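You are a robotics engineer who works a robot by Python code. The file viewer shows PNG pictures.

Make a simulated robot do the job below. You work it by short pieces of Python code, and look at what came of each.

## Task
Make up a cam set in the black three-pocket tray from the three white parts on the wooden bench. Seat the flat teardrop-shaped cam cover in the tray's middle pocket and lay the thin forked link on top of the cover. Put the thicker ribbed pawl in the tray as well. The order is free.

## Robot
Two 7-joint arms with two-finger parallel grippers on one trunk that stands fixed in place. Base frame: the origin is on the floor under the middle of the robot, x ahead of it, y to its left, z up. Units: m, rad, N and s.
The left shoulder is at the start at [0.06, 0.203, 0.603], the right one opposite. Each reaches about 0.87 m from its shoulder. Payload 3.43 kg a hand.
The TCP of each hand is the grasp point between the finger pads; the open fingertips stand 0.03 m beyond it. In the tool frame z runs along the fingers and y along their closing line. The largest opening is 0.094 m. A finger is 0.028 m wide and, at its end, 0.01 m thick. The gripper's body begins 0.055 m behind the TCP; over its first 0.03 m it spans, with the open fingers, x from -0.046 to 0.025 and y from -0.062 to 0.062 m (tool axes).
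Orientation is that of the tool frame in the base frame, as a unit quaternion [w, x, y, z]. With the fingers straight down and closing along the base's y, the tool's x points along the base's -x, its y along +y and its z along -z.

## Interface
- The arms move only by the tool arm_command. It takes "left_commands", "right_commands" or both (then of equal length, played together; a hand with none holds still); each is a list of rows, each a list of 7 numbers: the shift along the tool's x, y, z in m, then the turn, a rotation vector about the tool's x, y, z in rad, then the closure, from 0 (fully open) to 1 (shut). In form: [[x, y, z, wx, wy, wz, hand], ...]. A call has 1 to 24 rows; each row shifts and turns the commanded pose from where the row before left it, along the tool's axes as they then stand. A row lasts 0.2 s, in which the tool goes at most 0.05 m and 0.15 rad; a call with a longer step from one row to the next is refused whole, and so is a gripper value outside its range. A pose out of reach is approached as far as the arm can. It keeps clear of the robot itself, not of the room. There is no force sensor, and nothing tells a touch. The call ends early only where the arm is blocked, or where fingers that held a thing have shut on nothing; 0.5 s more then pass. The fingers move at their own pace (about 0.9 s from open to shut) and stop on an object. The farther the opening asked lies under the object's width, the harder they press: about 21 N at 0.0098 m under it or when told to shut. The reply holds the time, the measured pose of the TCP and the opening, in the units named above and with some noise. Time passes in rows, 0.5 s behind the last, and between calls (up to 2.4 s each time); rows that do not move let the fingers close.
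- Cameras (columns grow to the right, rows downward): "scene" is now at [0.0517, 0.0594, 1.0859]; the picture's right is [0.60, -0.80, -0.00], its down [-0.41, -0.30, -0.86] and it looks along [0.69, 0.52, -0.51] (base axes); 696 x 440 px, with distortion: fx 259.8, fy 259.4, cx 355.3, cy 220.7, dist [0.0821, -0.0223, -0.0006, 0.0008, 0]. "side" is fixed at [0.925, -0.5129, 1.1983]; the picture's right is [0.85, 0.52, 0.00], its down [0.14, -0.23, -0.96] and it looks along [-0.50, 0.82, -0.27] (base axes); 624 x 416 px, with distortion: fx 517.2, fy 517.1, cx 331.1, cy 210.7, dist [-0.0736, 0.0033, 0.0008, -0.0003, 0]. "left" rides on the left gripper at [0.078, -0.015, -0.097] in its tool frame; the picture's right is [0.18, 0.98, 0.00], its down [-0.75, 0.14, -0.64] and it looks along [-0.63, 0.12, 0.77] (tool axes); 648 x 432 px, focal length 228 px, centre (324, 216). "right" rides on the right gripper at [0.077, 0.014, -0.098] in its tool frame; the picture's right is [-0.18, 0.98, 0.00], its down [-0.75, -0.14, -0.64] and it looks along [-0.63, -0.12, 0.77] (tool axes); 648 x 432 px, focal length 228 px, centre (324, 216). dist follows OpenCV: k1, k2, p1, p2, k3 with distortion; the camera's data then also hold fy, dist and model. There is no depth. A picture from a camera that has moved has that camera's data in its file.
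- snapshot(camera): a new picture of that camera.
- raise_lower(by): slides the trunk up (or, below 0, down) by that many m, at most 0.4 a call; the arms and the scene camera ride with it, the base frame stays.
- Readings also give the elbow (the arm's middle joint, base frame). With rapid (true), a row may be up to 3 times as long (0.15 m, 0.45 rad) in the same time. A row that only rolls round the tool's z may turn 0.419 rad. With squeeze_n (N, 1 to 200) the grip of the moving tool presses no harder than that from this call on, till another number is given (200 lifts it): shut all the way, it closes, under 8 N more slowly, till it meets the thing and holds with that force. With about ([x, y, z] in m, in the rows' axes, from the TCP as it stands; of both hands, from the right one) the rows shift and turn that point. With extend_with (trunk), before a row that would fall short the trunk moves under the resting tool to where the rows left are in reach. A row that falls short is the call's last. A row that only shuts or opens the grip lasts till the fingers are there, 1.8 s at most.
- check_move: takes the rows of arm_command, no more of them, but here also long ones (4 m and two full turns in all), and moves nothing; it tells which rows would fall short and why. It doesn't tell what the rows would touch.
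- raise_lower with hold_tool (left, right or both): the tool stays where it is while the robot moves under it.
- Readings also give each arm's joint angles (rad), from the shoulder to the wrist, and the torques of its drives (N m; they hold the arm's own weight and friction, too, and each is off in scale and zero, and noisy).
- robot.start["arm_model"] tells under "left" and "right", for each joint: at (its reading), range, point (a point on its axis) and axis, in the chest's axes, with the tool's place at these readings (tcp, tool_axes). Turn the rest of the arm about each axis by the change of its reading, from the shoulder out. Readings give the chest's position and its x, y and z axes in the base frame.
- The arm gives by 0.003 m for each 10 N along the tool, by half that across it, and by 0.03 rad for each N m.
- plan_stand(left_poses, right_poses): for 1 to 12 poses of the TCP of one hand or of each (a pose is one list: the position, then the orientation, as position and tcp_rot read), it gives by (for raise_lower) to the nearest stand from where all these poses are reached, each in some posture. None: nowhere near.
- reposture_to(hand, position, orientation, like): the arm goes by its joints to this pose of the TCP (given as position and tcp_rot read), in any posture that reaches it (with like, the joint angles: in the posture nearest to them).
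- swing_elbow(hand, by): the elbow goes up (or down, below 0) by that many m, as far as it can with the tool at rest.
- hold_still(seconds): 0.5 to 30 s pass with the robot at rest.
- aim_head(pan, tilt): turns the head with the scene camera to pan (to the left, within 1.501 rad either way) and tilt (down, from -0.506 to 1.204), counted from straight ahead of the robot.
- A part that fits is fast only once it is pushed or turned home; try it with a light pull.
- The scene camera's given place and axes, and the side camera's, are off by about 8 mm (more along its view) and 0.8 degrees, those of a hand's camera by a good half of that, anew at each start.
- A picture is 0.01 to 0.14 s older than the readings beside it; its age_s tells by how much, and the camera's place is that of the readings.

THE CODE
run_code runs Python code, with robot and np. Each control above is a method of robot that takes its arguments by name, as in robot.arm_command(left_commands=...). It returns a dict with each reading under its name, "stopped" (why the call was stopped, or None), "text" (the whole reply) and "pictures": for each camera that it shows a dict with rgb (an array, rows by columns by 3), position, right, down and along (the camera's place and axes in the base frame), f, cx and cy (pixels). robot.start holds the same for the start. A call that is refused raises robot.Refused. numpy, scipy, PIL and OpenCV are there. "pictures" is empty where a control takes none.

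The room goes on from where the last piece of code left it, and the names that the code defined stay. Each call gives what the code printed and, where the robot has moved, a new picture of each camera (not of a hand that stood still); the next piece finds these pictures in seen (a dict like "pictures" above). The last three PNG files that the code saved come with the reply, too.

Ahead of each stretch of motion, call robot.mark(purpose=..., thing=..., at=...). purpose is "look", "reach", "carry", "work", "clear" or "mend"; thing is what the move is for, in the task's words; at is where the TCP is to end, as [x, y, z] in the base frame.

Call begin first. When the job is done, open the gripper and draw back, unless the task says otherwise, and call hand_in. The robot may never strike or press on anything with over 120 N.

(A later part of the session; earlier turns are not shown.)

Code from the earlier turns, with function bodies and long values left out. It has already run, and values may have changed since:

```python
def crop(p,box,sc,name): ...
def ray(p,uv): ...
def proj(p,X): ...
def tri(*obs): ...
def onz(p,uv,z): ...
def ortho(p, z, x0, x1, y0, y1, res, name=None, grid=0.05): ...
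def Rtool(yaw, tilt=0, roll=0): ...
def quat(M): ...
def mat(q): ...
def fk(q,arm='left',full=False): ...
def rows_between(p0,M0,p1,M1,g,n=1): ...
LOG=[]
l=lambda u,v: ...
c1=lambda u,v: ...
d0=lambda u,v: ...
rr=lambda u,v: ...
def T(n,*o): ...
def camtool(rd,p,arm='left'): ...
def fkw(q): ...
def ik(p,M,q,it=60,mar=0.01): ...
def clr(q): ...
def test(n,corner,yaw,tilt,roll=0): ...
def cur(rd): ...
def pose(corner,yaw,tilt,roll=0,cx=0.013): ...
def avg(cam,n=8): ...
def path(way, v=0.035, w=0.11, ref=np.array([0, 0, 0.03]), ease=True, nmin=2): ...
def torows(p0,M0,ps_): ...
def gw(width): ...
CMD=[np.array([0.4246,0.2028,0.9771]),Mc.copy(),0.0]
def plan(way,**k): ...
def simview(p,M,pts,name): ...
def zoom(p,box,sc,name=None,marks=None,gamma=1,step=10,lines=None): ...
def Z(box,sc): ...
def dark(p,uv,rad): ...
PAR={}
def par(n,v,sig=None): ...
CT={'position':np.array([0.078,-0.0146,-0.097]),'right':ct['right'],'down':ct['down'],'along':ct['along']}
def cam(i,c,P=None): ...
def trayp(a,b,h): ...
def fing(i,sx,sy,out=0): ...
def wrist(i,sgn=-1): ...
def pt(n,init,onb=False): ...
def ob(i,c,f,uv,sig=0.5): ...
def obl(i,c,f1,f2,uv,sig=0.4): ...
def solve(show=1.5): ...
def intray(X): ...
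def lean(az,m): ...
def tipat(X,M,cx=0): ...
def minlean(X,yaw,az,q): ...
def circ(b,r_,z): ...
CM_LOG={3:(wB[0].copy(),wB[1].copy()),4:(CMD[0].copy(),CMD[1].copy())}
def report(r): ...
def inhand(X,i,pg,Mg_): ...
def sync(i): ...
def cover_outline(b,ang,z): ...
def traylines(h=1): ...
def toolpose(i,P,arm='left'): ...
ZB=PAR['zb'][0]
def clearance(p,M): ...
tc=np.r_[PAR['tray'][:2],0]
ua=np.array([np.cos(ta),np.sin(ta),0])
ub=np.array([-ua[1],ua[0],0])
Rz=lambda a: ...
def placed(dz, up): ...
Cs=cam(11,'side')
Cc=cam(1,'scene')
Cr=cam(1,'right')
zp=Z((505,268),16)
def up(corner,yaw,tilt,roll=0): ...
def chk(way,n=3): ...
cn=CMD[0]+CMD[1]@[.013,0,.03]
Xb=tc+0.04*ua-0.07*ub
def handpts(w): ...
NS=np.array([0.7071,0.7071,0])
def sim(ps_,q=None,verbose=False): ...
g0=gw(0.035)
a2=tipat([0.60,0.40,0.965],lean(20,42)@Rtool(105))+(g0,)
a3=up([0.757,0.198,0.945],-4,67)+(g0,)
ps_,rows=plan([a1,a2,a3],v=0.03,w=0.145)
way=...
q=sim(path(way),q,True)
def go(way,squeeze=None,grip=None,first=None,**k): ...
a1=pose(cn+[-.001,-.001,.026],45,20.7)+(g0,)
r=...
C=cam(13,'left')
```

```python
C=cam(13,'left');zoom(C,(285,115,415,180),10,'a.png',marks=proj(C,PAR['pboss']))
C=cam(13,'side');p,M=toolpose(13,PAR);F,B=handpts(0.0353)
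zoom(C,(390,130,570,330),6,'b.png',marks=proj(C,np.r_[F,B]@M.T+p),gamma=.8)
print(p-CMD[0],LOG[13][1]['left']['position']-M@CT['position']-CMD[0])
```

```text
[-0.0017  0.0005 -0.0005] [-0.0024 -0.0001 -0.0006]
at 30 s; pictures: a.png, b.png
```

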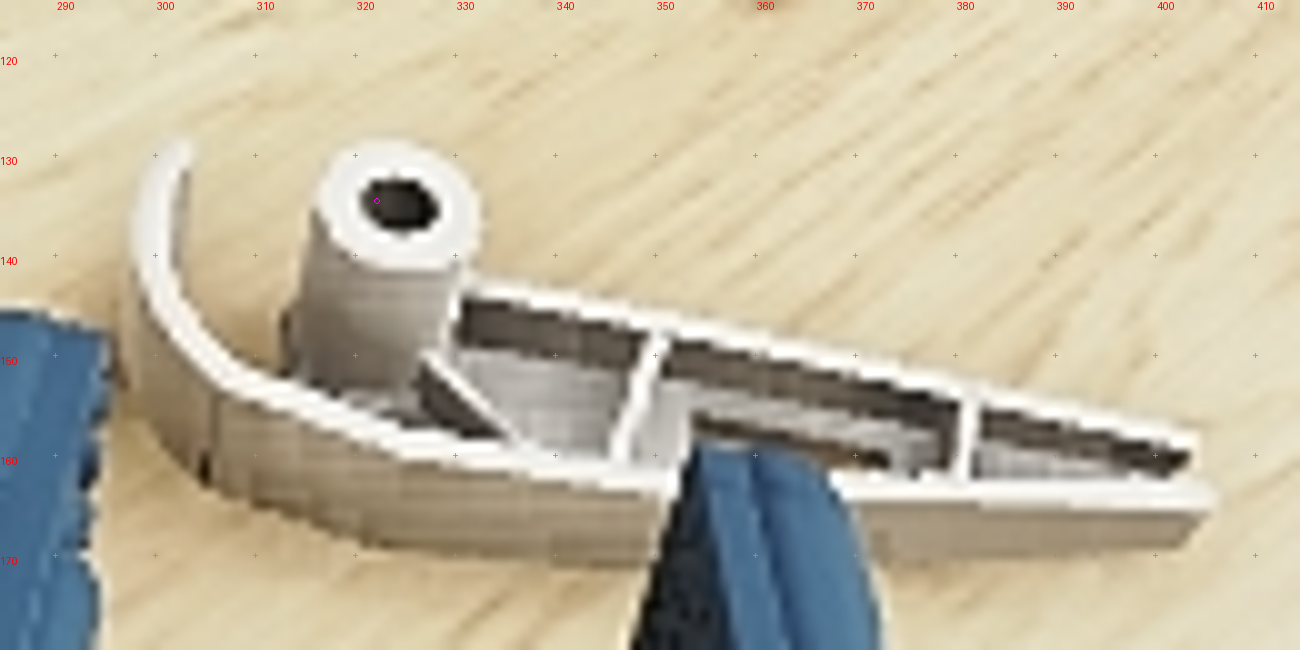

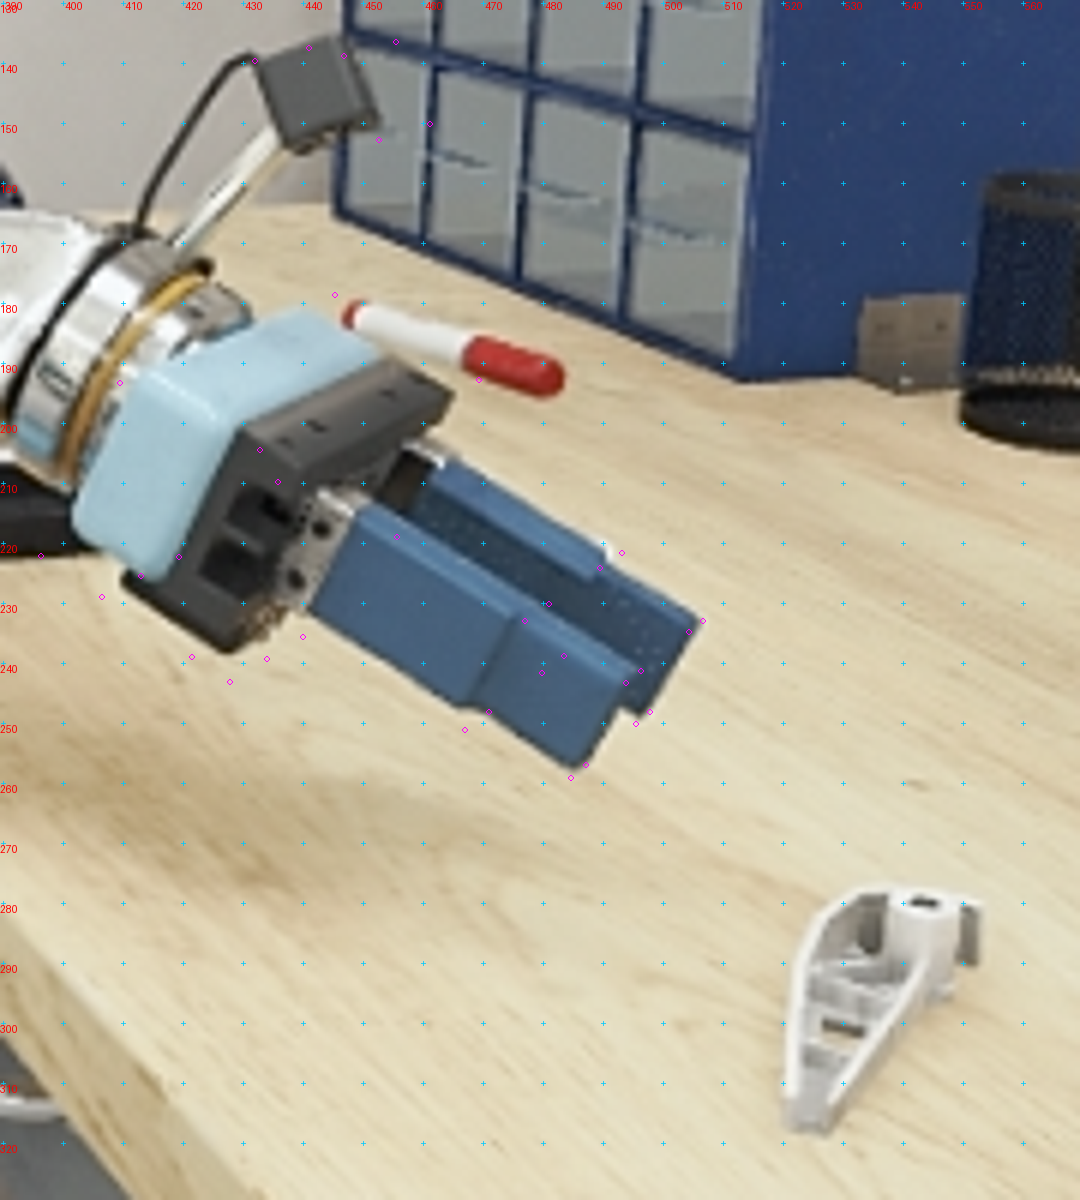

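```python
zE=Z((285,115),10);zF=Z((390,130),6)
CM_LOG[13]=(CMD[0]+[-.0015,0,-.0003],CMD[1])
ob(13,'left',pt('pboss',0),zE(400,205),.3)
f=pt('ptipL',[.822,.104],True);ob(13,'left',f,zE(1182,546),.4);ob(1,'side',f,zp(252,806),.6);ob(1,'right',f,rr(160,303),.6)
ob(13,'side',fing(13,1,-1,.006),zF(702,620),.7);ob(13,'side',fing(13,-1,1,.006),zF(576,773),.7)
ob(13,'side',wrist(13),dark(LOG[13][1]['side'],(362.5,160.5),3.5),.4)
f=pt('clean',[.97,.196,.905]);ob(13,'left',f,(321.5,72.5),1);ob(13,'scene',f,(496.5,162.5),.7)
SD=solve(2)
for k in ('c_left','c_side','zb','tray','n13','pboss','ptipL'):print(k,PAR[k],SD[k])
C=cam(13,'left');ZB=PAR['zb'][0];Cs=cam(1,'side');Cr=cam(1,'right')
def height(C,b,t):
    X=onz(C,b,ZB);o,v=ray(C,t);k=((X-o)[:2]@v[:2])/(v[:2]@v[:2]);return X,(o+k*v-X)
print(height(C,zE(208,486),zE(217,391)));print(height(C,zE(1182,546),zE(1213,508)))
base=np.array([onz(C,zE(*uv),ZB) for uv in[(130,400),(208,486),(300,522),(385,551),(520,564),(630,569),(900,561),(1182,546)]]);print(base)
for uv in [(217,391),(300,420),(400,456),(540,478),(660,494),(900,502),(1200,508)]:
    zs_=np.linspace(.9,.925,251);X=np.array([onz(C,zE(*uv),z) for z in zs_]);e=X[:,0]-np.interp(X[:,1],base[::-1,1],base[::-1,0]);print('wall top',X[np.argmin(abs(e))])
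T('hook end',(C,zE(183,145)),(Cs,zp(775,198)))
T('far wall at boss',(C,zE(465,283)),(Cs,zp(625,360)))
T('far wall tip',(C,zE(1195,442)),(Cs,zp(378,722)))
ortho(C,0.914,0.79,0.86,0.09,0.23,0.00011,'a.png',0.01)
print([onz(C,zE(*uv),PAR['pboss'][2])-PAR['pboss'] for uv in[(316,200),(483,215),(395,140),(405,270)]])
```

```text
cost 35.40357706916737 297
 res 36 1 scene [187.125 207.75 ] [ 0.6323 -0.5809]
c_left [ 0.0031  0.0069 -0.0022 -0.0065 -0.0049 -0.0099] [0.0003 0.0003 0.0005 0.002  0.0017 0.0013]
c_side [-0.0017  0.0002 -0.0055  0.0065 -0.005   0.0009] [0.0017 0.0011 0.0016 0.0011 0.0015 0.0013]
zb [0.9002] [0.0004]
tray [0.4647 0.5058 0.7841 0.0678 0.1017 0.015 ] [0.0004 0.0003 0.0018 0.0002 0.0002 0.0003]
n13 [ 0.0001  0.0001  0.      0.     -0.0002 -0.0001] [0.0004 0.0004 0.0003 0.0015 0.0014 0.0014]
pboss [0.8308 0.191  0.9219] [0.0007 0.0005 0.0005]
ptipL [0.8206 0.103 ] [0.0007 0.0007]
(array([0.8127, 0.206 , 0.9002]), array([0.    , 0.0005, 0.0137]))
(array([0.8206, 0.103 , 0.9002]), array([-0.0001, -0.0001,  0.0065]))
[[0.8222 0.2142 0.9002]
 [0.8127 0.206  0.9002]
 [0.8097 0.1968 0.9002]
 [0.8074 0.1883 0.9002]
 [0.8078 0.1748 0.9002]
 [0.8088 0.1635 0.9002]
 [0.814  0.1348 0.9002]
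 [0.8206 0.103  0.9002]]
wall top [0.8132 0.2064 0.9133]
wall top [0.8103 0.1987 0.9142]
wall top [0.8077 0.1892 0.914 ]
wall top [0.8078 0.1758 0.9133]
wall top [0.8088 0.1637 0.912 ]
wall top [0.8133 0.1386 0.9099]
wall top [0.8203 0.1043 0.9067]
hook end [0.8405 0.2115 0.9164] [0.0002 0.0002]
far wall at boss [0.8336 0.1825 0.9105] [0.0001 0.0001]
far wall tip [0.8285 0.1047 0.9083] [0.0007 0.0007]
[array([-0.0009,  0.0079,  0.    ]), array([ 0.0002, -0.008 ,  0.    ]), array([0.0083, 0.0005, 0.    ]), array([-0.008 , -0.0007,  0.    ])]
at 30 s; pictures: a.png
```

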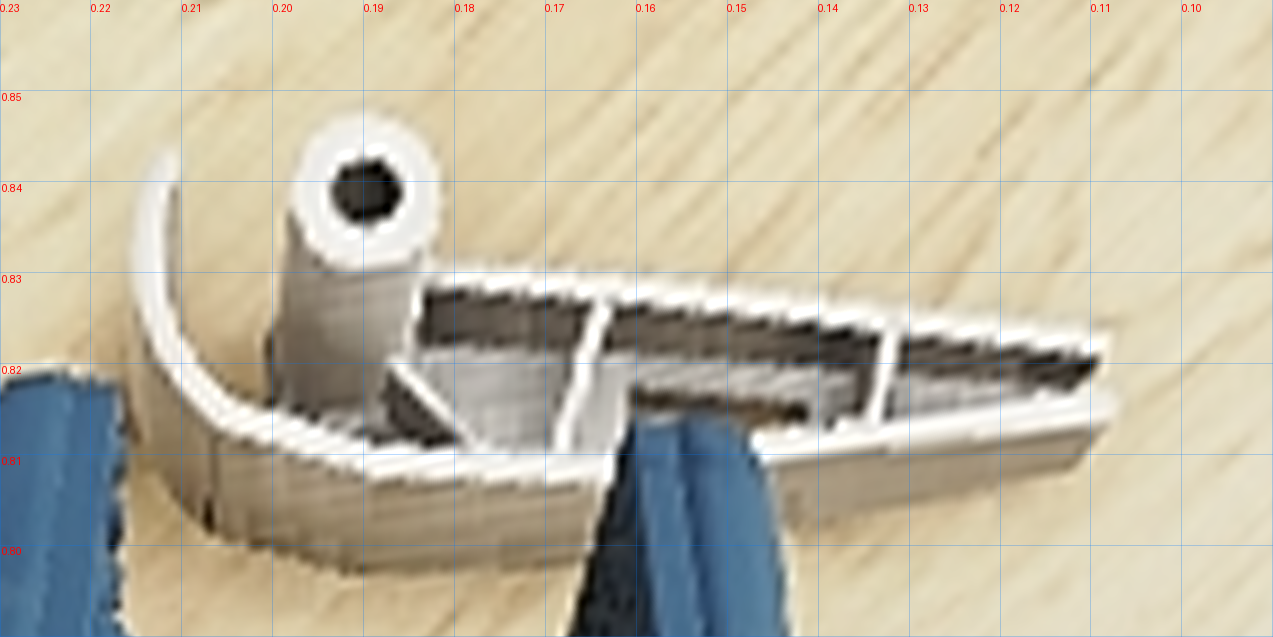

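```python
CMD[0]=toolpose(13,PAR)[0]
pb=PAR['pboss'].copy();PS=-4;TP=67
g1=gw(0.024)
b1=up([pb[0]-0.02,pb[1]+0.0012,0.927],PS,TP)+(g1,)
b2=up([pb[0]+0.002,pb[1]-0.0003,0.9185],PS,TP)+(g1,)
r=go([b1,b2],v=0.014)
i=len(LOG)-1;C=cam(i,'left');zoom(C,(260,130,440,250),7,'a.png',gamma=.8,lines=[proj(C,circ(pb,.008,pb[2]))])
C=cam(i,'side');p,M=toolpose(i,PAR);F,B=handpts(r['left_width'])
zoom(C,(480,230,580,330),10,'b.png',marks=proj(C,F@M.T+p),gamma=.8)
```

```text
8 rows; max step 0.0125 0.0
ik err 0.0000 arm clr 0.104 finger z 0.918 body z 0.922 [-0.49  0.9  -1.06  0.62  0.77  0.68  2.78]
# 14 stopped None t 32.3 pos [0.8119 0.1937 0.944 ] err [1.2253 1.448  0.891 ] rot [-0.0735  0.0994 -0.0361] w 0.0246
  q [-0.489, 0.902, -1.052, 0.616, 0.763, 0.682, 2.791] tau [-7.83, -18.34, -1.39, -6.62, 0.25, -1.11, -0.08] chest [0.0026, 0.0002, 0.6937]
at 32 s; pictures: scene, left, side, a.png, b.png
```

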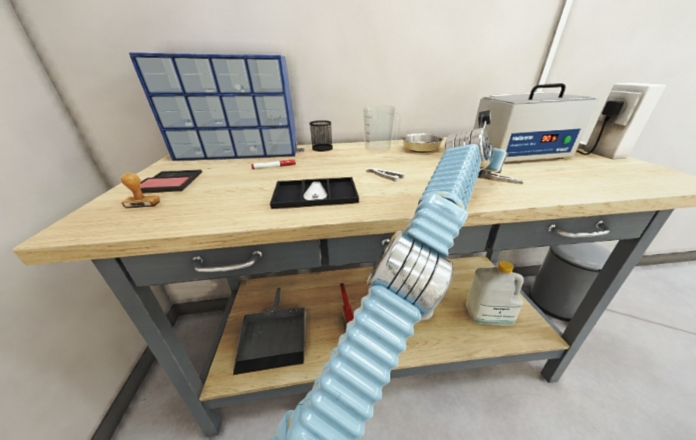

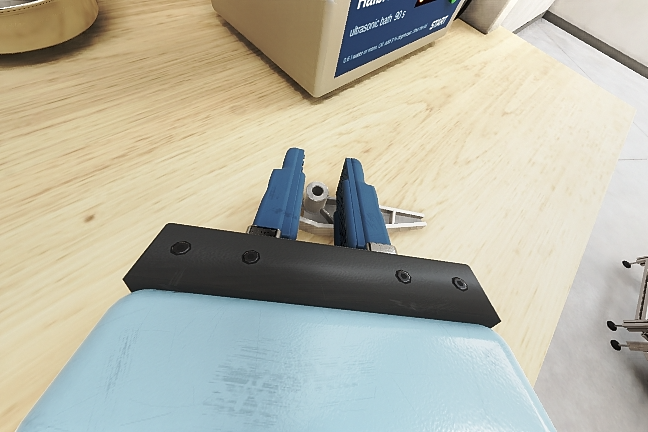

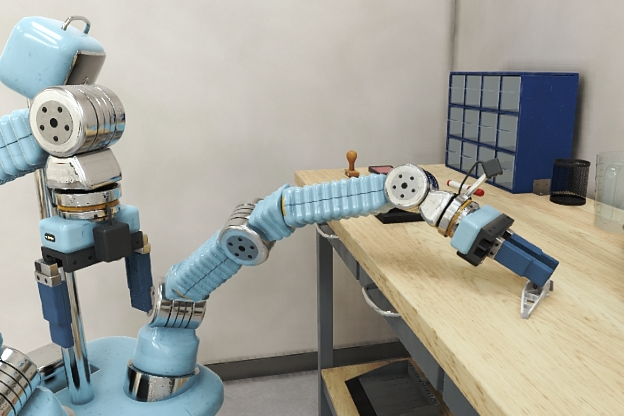

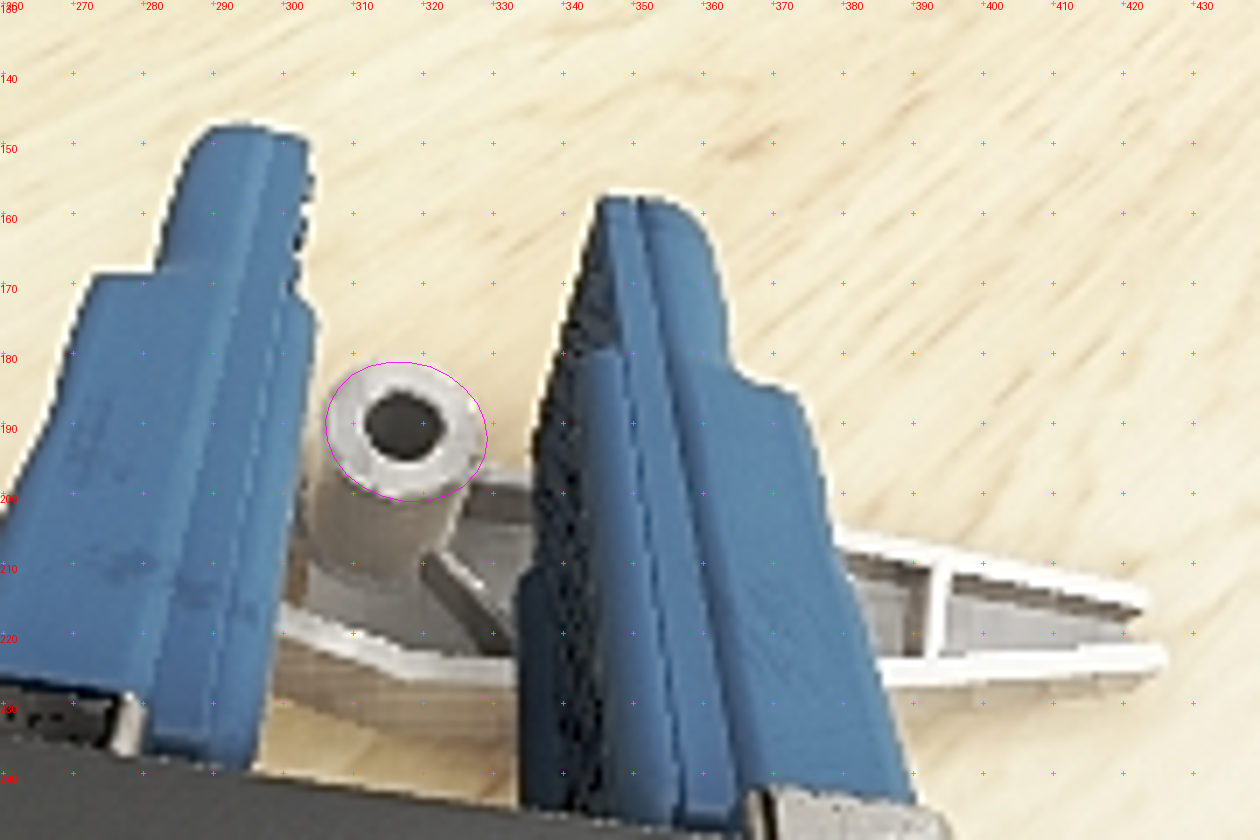

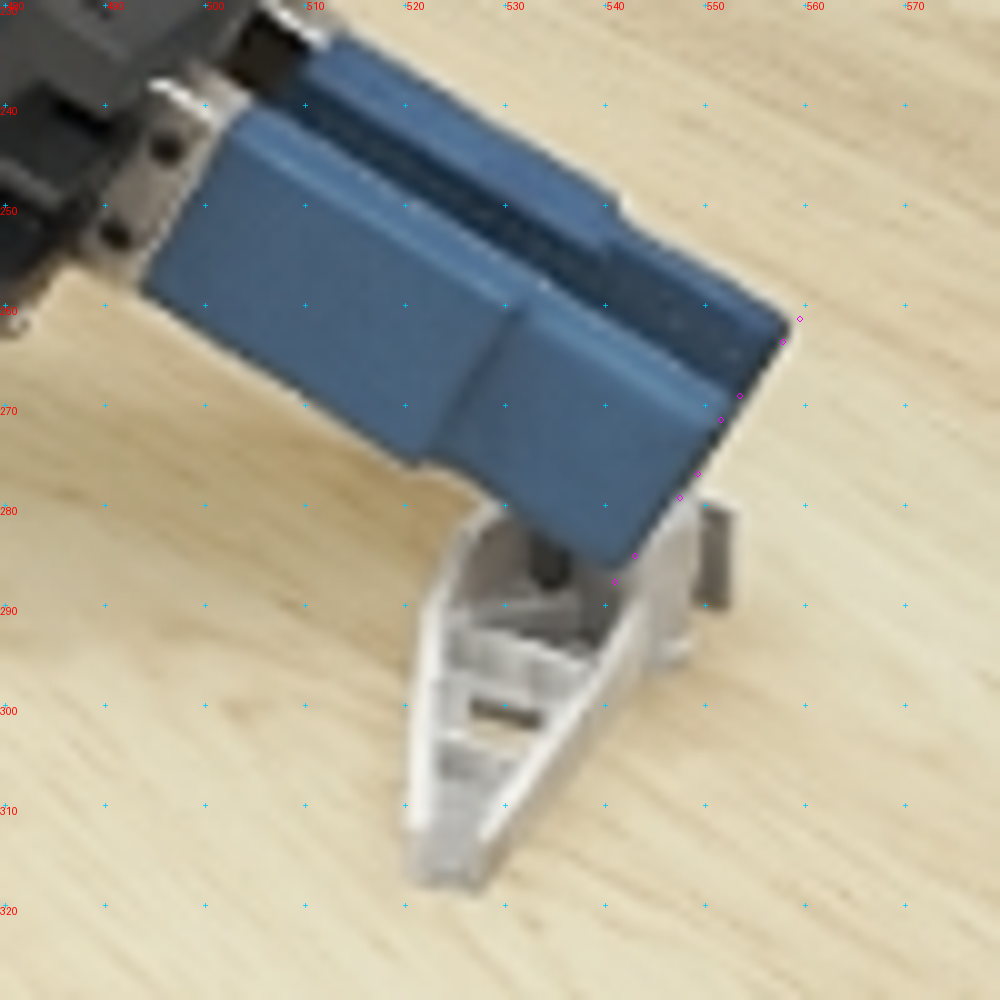

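```python
zG=Z((260,130),7)
ob(14,'left',pt('pboss',0),zG(405,426),.3)
SD=solve(2);pb=PAR['pboss'].copy();print(pb,PAR['n14'],PAR['zb'])
p,M=toolpose(14,PAR);print(M.T@(pb-p),p+M@[-.014,0,.03])
T('rib at boss',(cam(14,'left'),zG(438,556)),(cam(13,'left'),zE(428,352)))
T('near wall',(cam(14,'left'),zG(408,680)),(cam(13,'left'),zE(400,456)))
CMD[0]=p
g2=gw(0.0195)
b3=up([pb[0]+0.0028,pb[1]-0.0007,0.9133],PS,TP)+(g2,)
CMD[2]=g2
r=go([b3],v=0.002,grip=1.0,squeeze=8)
i=len(LOG)-1;C=cam(i,'left');zoom(C,(260,130,440,250),7,'a.png',gamma=.8,lines=[proj(C,circ(pb,.008,pb[2]))])
C=cam(i,'side');p,M=toolpose(i,PAR);F,B=handpts(r['left_width'])
zoom(C,(480,230,580,330),10,'b.png',marks=proj(C,F@M.T+p),gamma=.8)
```

```text
cost 35.64292460889679 305
 res 36 1 scene [187.125 207.75 ] [ 0.6247 -0.5814]
[0.831  0.1911 0.9219] [-0.0001 -0.0001 -0.0001 -0.      0.0001 -0.    ] [0.9002]
[-0.0122 -0.0001  0.0267] [0.8333 0.1908 0.919 ]
rib at boss [0.822  0.1864 0.9128] [0.0002 0.0002]
near wall [0.8073 0.1892 0.9147] [0.0001 0.0001]
5 rows; max step 0.0016 0.0
ik err 0.0000 arm clr 0.101 finger z 0.913 body z 0.917 [-0.5   0.9  -1.04  0.65  0.77  0.66  2.77]
# 15 stopped None t 34.9 pos [0.8118 0.1917 0.9373] err [ 0.0764 -0.2684 -0.609 ] rot [-0.0735  0.0994 -0.0361] w 0.0151
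  q [-0.501, 0.897, -1.044, 0.654, 0.764, 0.656, 2.772] tau [-7.58, -18.3, -1.66, -6.94, 0.19, -1.04, 0.03] chest [0.0026, 0.0002, 0.6937]
at 35 s; pictures: scene, left, side, a.png, b.png
```

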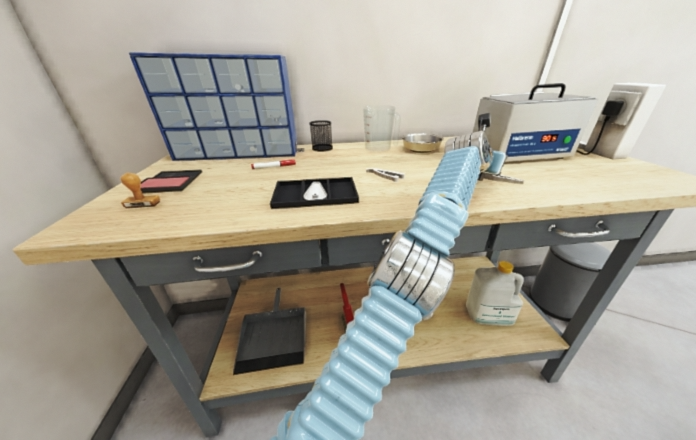

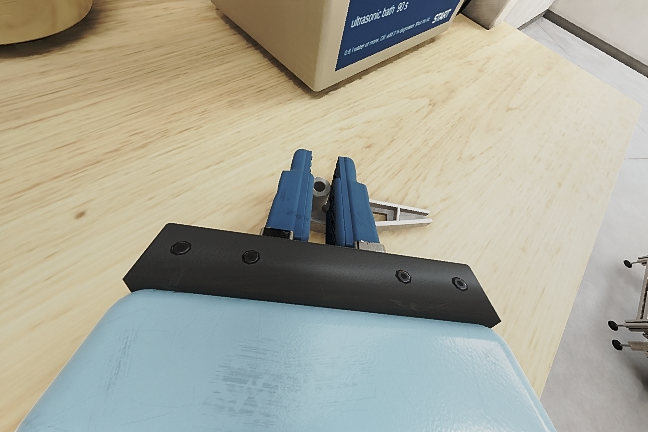

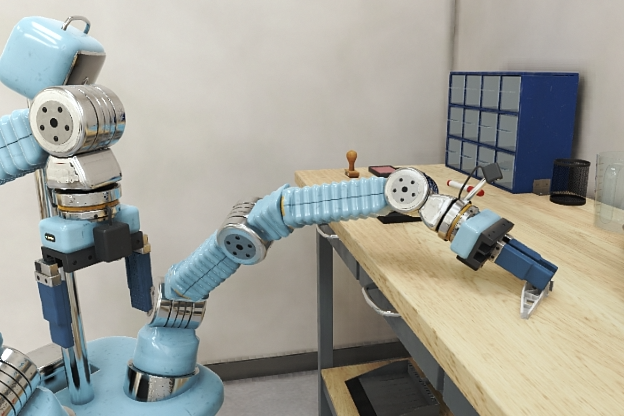

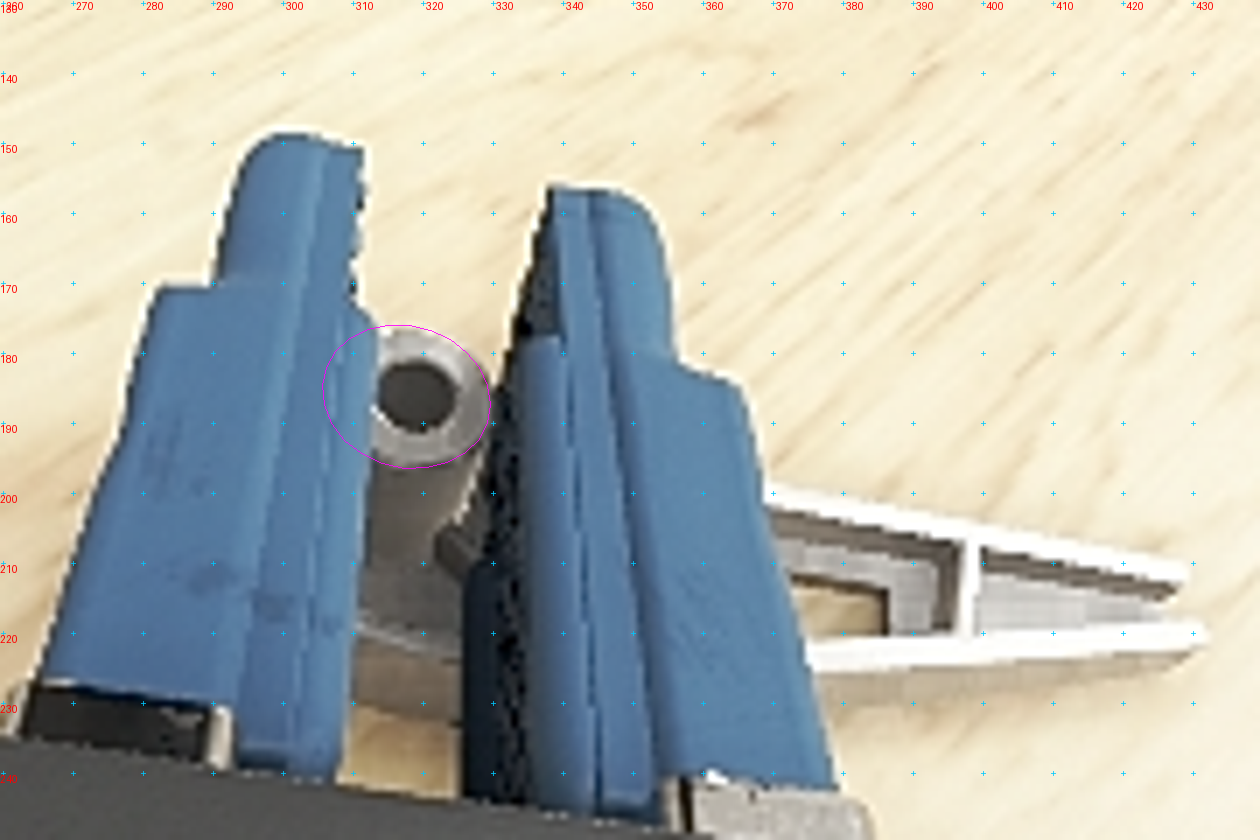

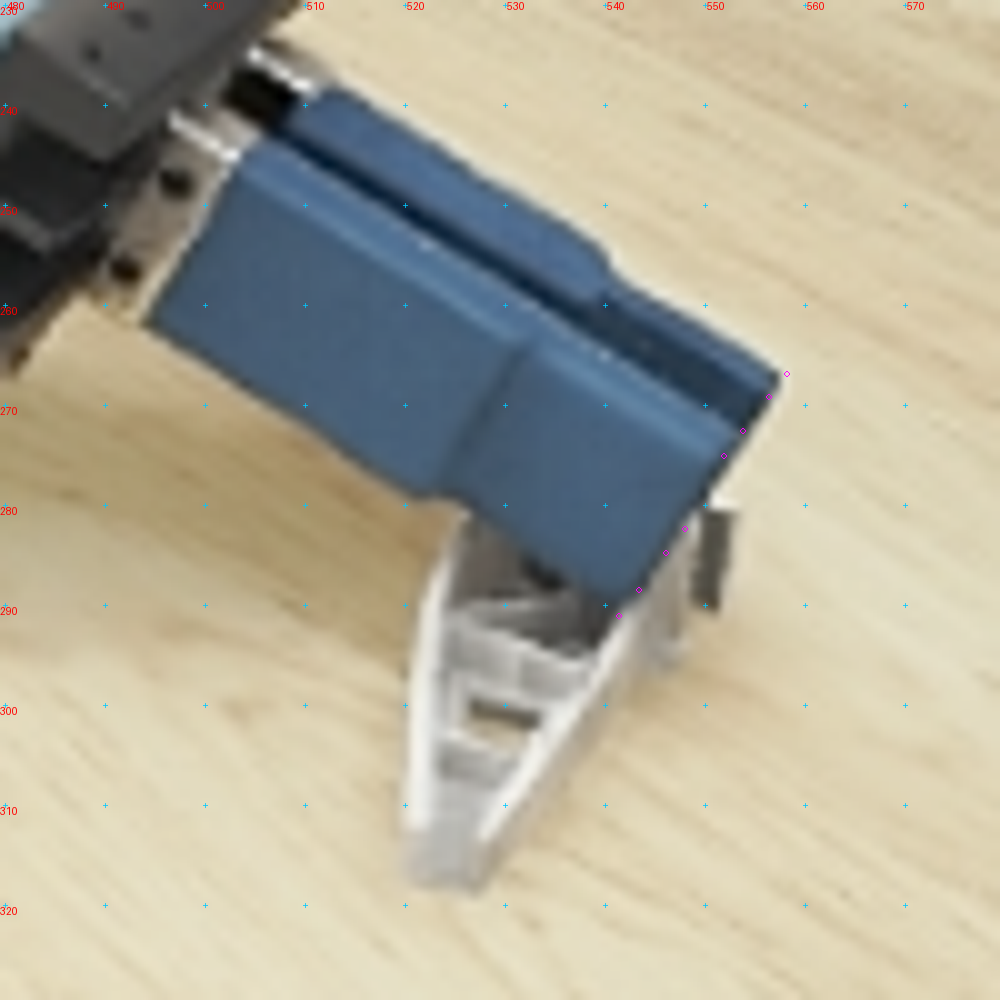

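```python
pgp,Mgp=toolpose(15,PAR)
tc=np.r_[PAR['tray'][:2],0];ta=PAR['tray'][2];ua=np.array([np.cos(ta),np.sin(ta),0]);ub=np.array([-ua[1],ua[0],0])
Xb=tc+0.032*ua-0.072*ub
robot.mark(purpose="carry",thing="ribbed pawl",at=[float(x) for x in up(Xb+[0,0,.9165],-46,TP)[0]])
c1_=up([0.826,0.194,0.9175],PS-0.5,TP)+(1.0,)
c2_=up([0.725,0.265,0.9195],-15,TP)+(1.0,)
r=go([c1_,c2_],v=0.014)
i=len(LOG)-1;C=cam(i,'left');zoom(C,(260,130,440,250),7,'a.png',gamma=.8,lines=[proj(C,inhand(circ(pb,.008,pb[2]),i,pgp,Mgp))])
C=cam(i,'side');zoom(C,(410,215,530,315),9,'b.png',gamma=.8)
```

```text
11 rows; max step 0.015 0.021
ik err 0.0001 arm clr 0.106 finger z 0.917 body z 0.921 [-0.56  0.41 -0.83  1.25  0.83  0.59  2.16]
# 16 stopped None t 37.4 pos [0.7033 0.2709 0.9412] err [-0.3097  0.1685 -2.909 ] rot [-0.0034 -0.3798  0.1465] w 0.0151
  q [-0.583, 0.41, -0.864, 1.265, 0.864, 0.581, 2.131] tau [-5.75, -10.15, 0.84, -8.21, 0.43, -0.55, 0.03] chest [0.0023, 0.0005, 0.6941]
at 37 s; pictures: scene, left, side, a.png, b.png
```

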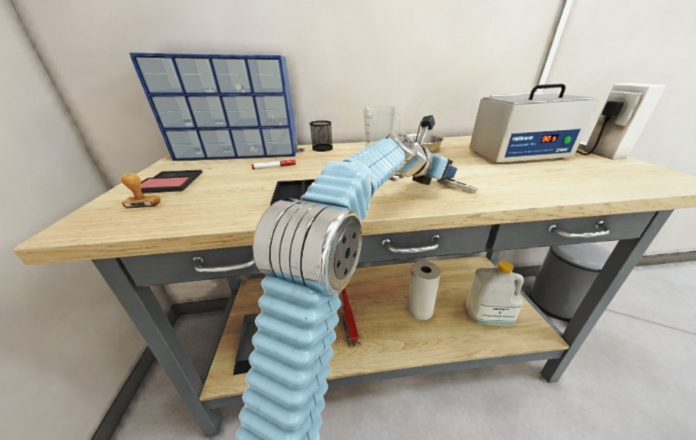

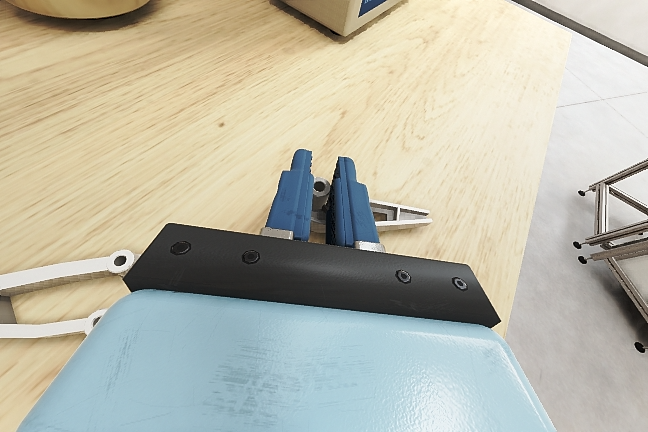

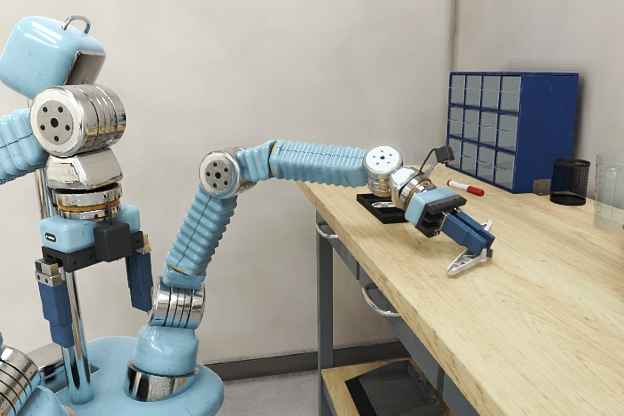

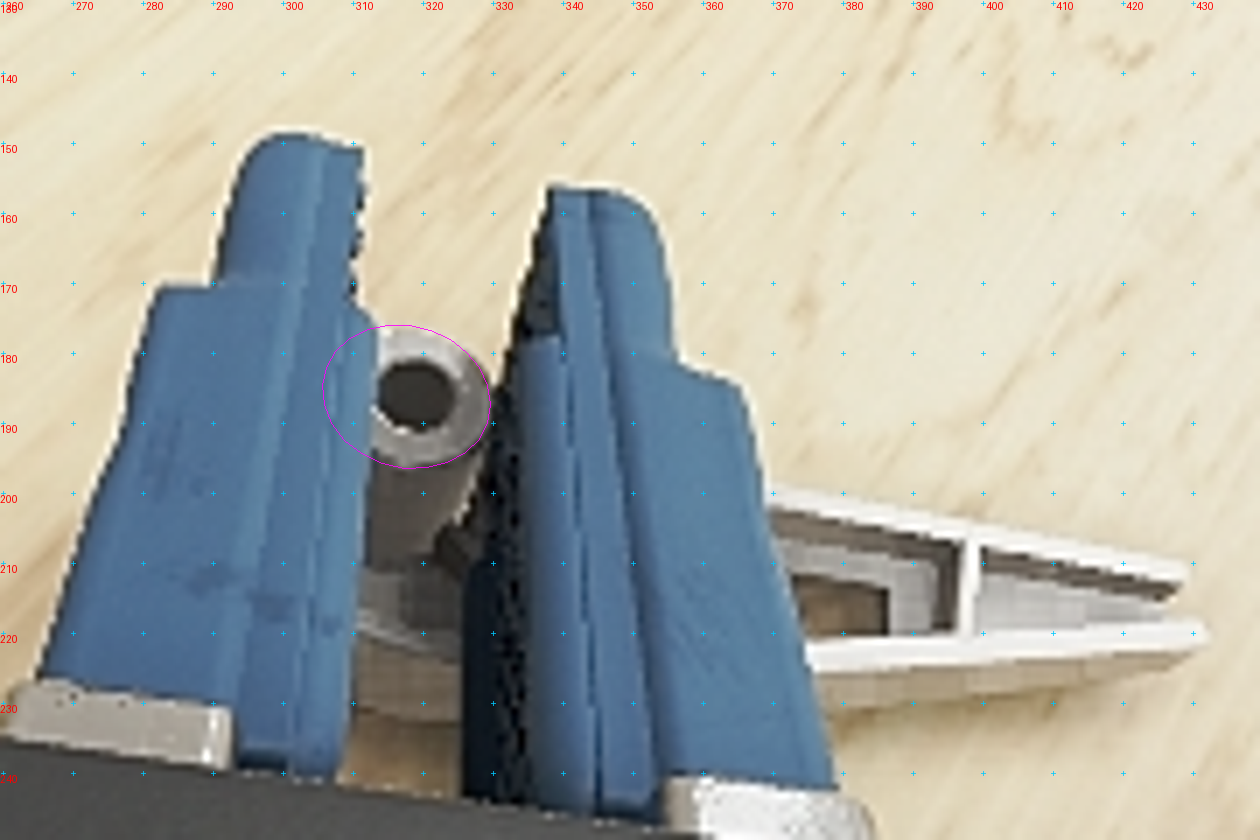

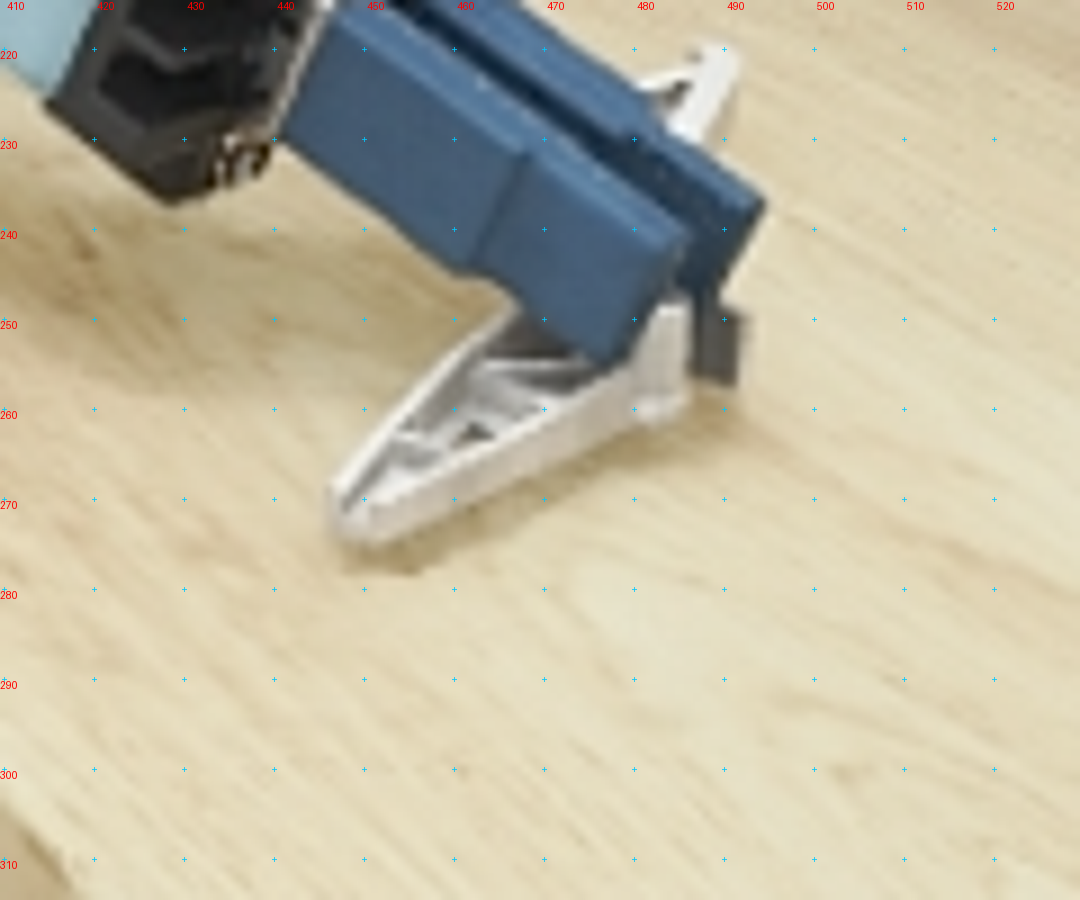

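```python
PW=np.r_[base,[[0.8285,0.1035,ZB],[0.835,0.182,ZB],[0.841,0.191,ZB],[0.8415,0.2125,ZB],[0.831,0.2158,ZB]],base[:1]]+[0,-0.0007,0]
def pawlpose(dz,dyaw=-42):
    Q=Rz(np.radians(dyaw));X=(PW-pgp)@Q.T;a=X@ua;b=X@ub
    p=tc-(a.min()+a.max())/2*ua+(-0.066-(b.min()+b.max())/2)*ub;p[2]=pgp[2]+0.003+dz
    return p,Q@Mgp
def pclear(p,M):
    o=np.array([intray(x) for x in (PW-pgp)@Mgp@M.T+p]);F,B=handpts(.0151);B=np.array([intray(x) for x in B@M.T+p]);print(' pawl',o.min(0),o.max(0),'body low',B[np.argmin(B[:,2])])
pclear(*pawlpose(0))
d1_=up([0.685,0.305,0.941],-21,TP)+(1.0,)
d2_=up([0.60,0.405,0.944],-36,TP)+(1.0,)
r=go([d1_,d2_,pawlpose(0.022)+(1.0,)],v=0.02)
i=len(LOG)-1;C=cam(i,'left');zoom(C,(180,100,520,280),4,'a.png',gamma=.6,lines=[proj(C,inhand(PW,i,pgp,Mgp))]+[proj(C,x) for x in traylines()[2:3]])
C=cam(i,'side');zoom(C,(335,150,465,235),9,'b.png',gamma=.7,lines=[proj(C,inhand(PW,i,pgp,Mgp))])
pclear(*toolpose(i,PAR))
```

```text
pawl [-0.0566 -0.0827  0.003 ] [ 0.0566 -0.0493  0.003 ] body low [0.0553 0.0148 0.0195]
16 rows; max step 0.0204 0.039
ik err 0.0000 arm clr 0.098 finger z 0.925 body z 0.928 [ 0.33  0.45 -0.76  0.74  1.31  1.82  1.68]
# 17 stopped None t 41.9 pos [0.5258 0.4899 0.9615] err [ 0.5296 -0.7829 -0.911 ] rot [ 0.0651 -0.0529  0.3441] w 0.0151
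  q [0.335, 0.429, -0.728, 0.757, 1.285, 1.799, 1.676] tau [-4.19, -15.19, 1.14, -6.53, 1.21, -0.02, 0.03] chest [0.0009, 0.0018, 0.6955]
 pawl [-0.0568 -0.0835  0.0244] [ 0.0564 -0.0501  0.0245] body low [0.0106 0.0147 0.041 ]
at 42 s; pictures: scene, left, side, a.png, b.png
```

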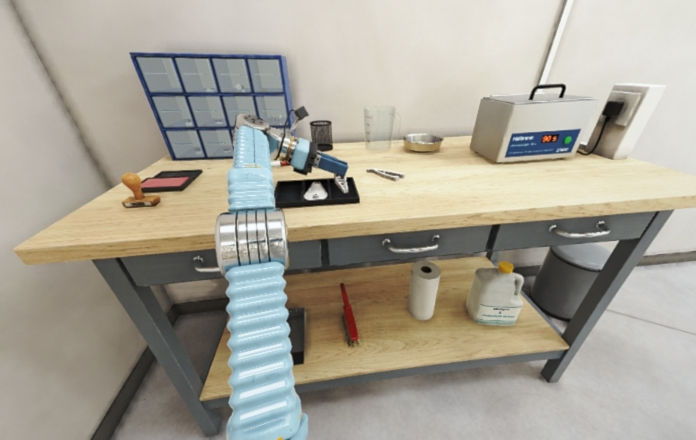

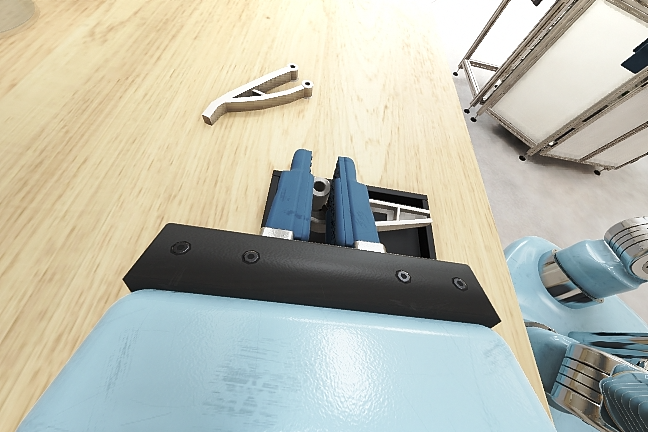

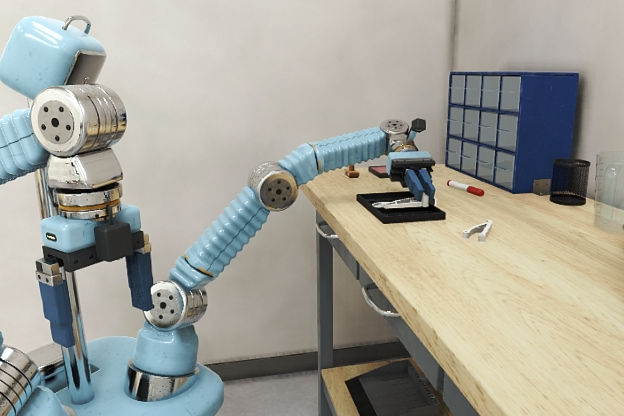

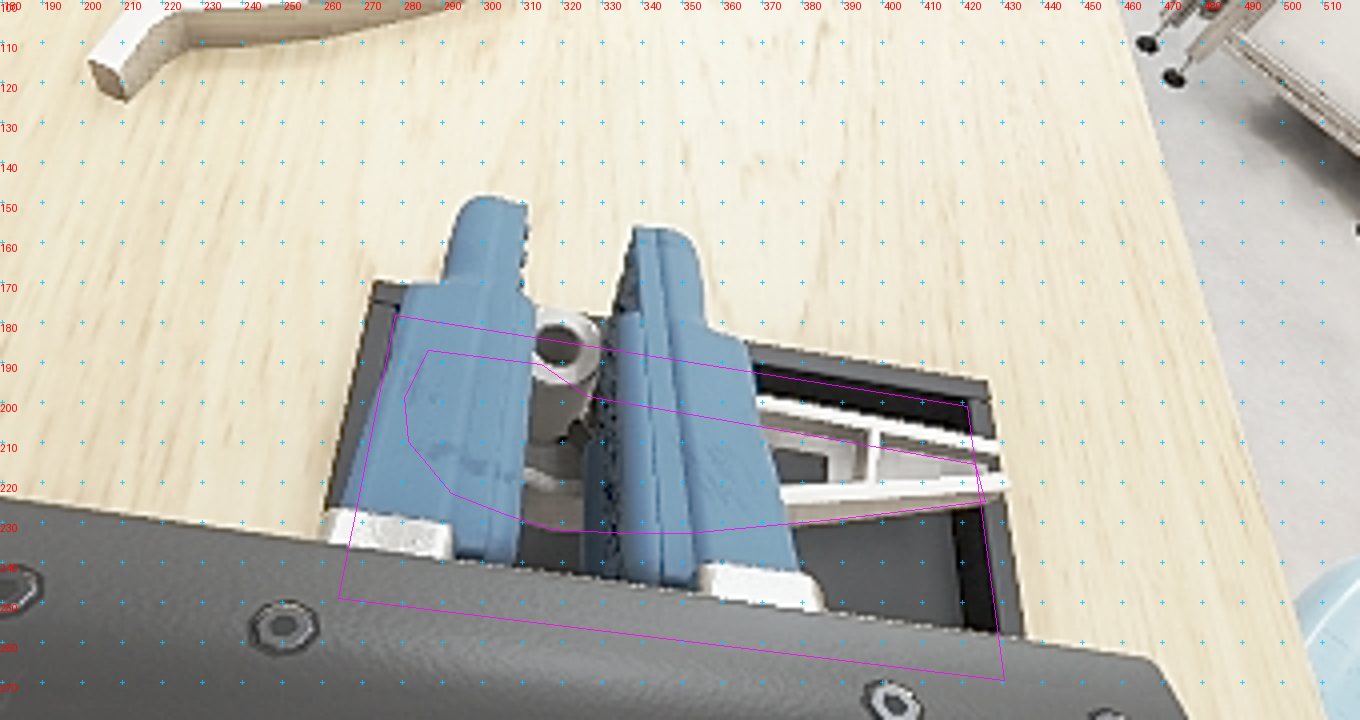

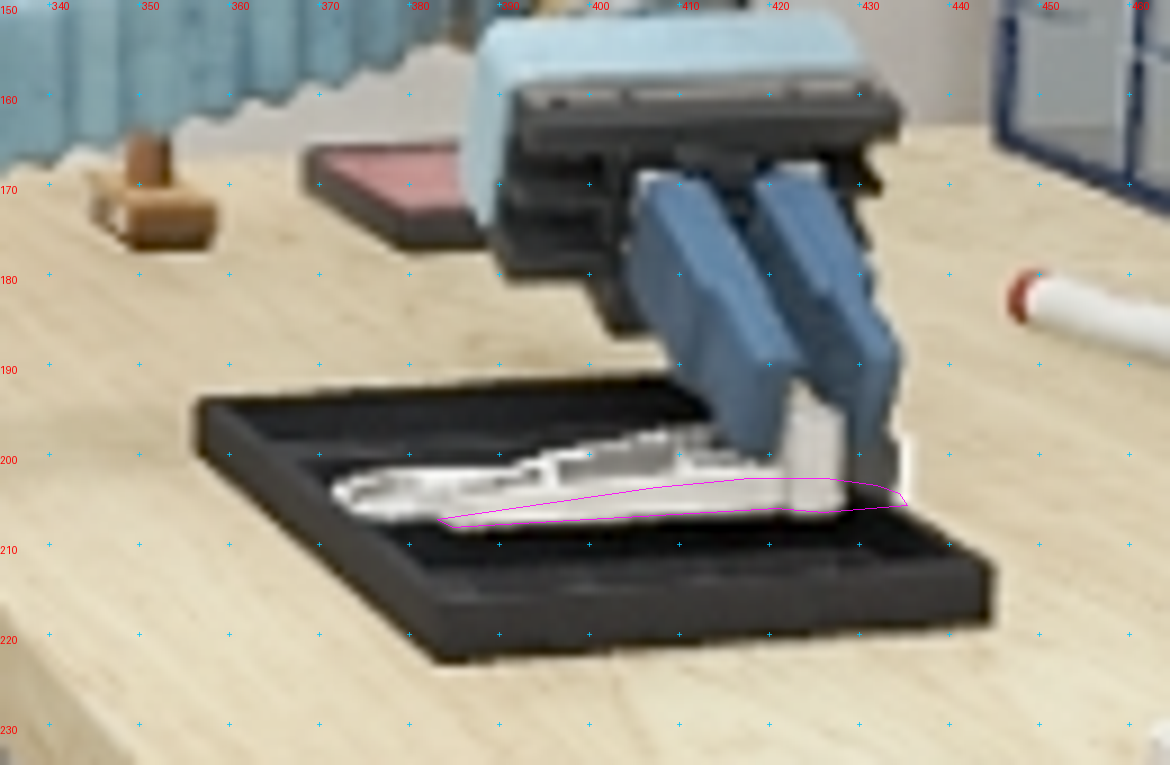

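```python
CMD[0]=toolpose(17,PAR)[0]
r=go([pawlpose(0.0007)+(1.0,)],v=0.0045)
i=len(LOG)-1;pclear(*toolpose(i,PAR))
C=cam(i,'left');zoom(C,(180,70,520,280),4,'a.png',gamma=.6,lines=[proj(C,inhand(PW,i,pgp,Mgp))]+[proj(C,x) for x in traylines()[2:3]])
zoom(cam(17,'left'),(190,55,325,135),10,'b.png')
zoom(cam(16,'left'),(0,235,150,350),9,'c.png')
```

```text
7 rows; max step 0.0037 0.0
ik err 0.0001 arm clr 0.099 finger z 0.916 body z 0.920 [ 0.31  0.41 -0.74  0.86  1.26  1.77  1.6 ]
# 18 stopped None t 43.7 pos [0.5247 0.4919 0.9421] err [-0.5704  1.2171  0.989 ] rot [ 0.0651 -0.0529  0.3441] w 0.0151
  q [0.305, 0.405, -0.733, 0.871, 1.248, 1.765, 1.593] tau [-4.66, -15.53, 0.72, -6.55, 1.04, -0.03, -0.04] chest [0.0008, 0.0017, 0.6955]
 pawl [-0.0566 -0.0824  0.0039] [ 0.0566 -0.049   0.0041] body low [0.0108 0.0157 0.0206]
at 44 s; pictures: scene, left, side, a.png, b.png, c.png
```

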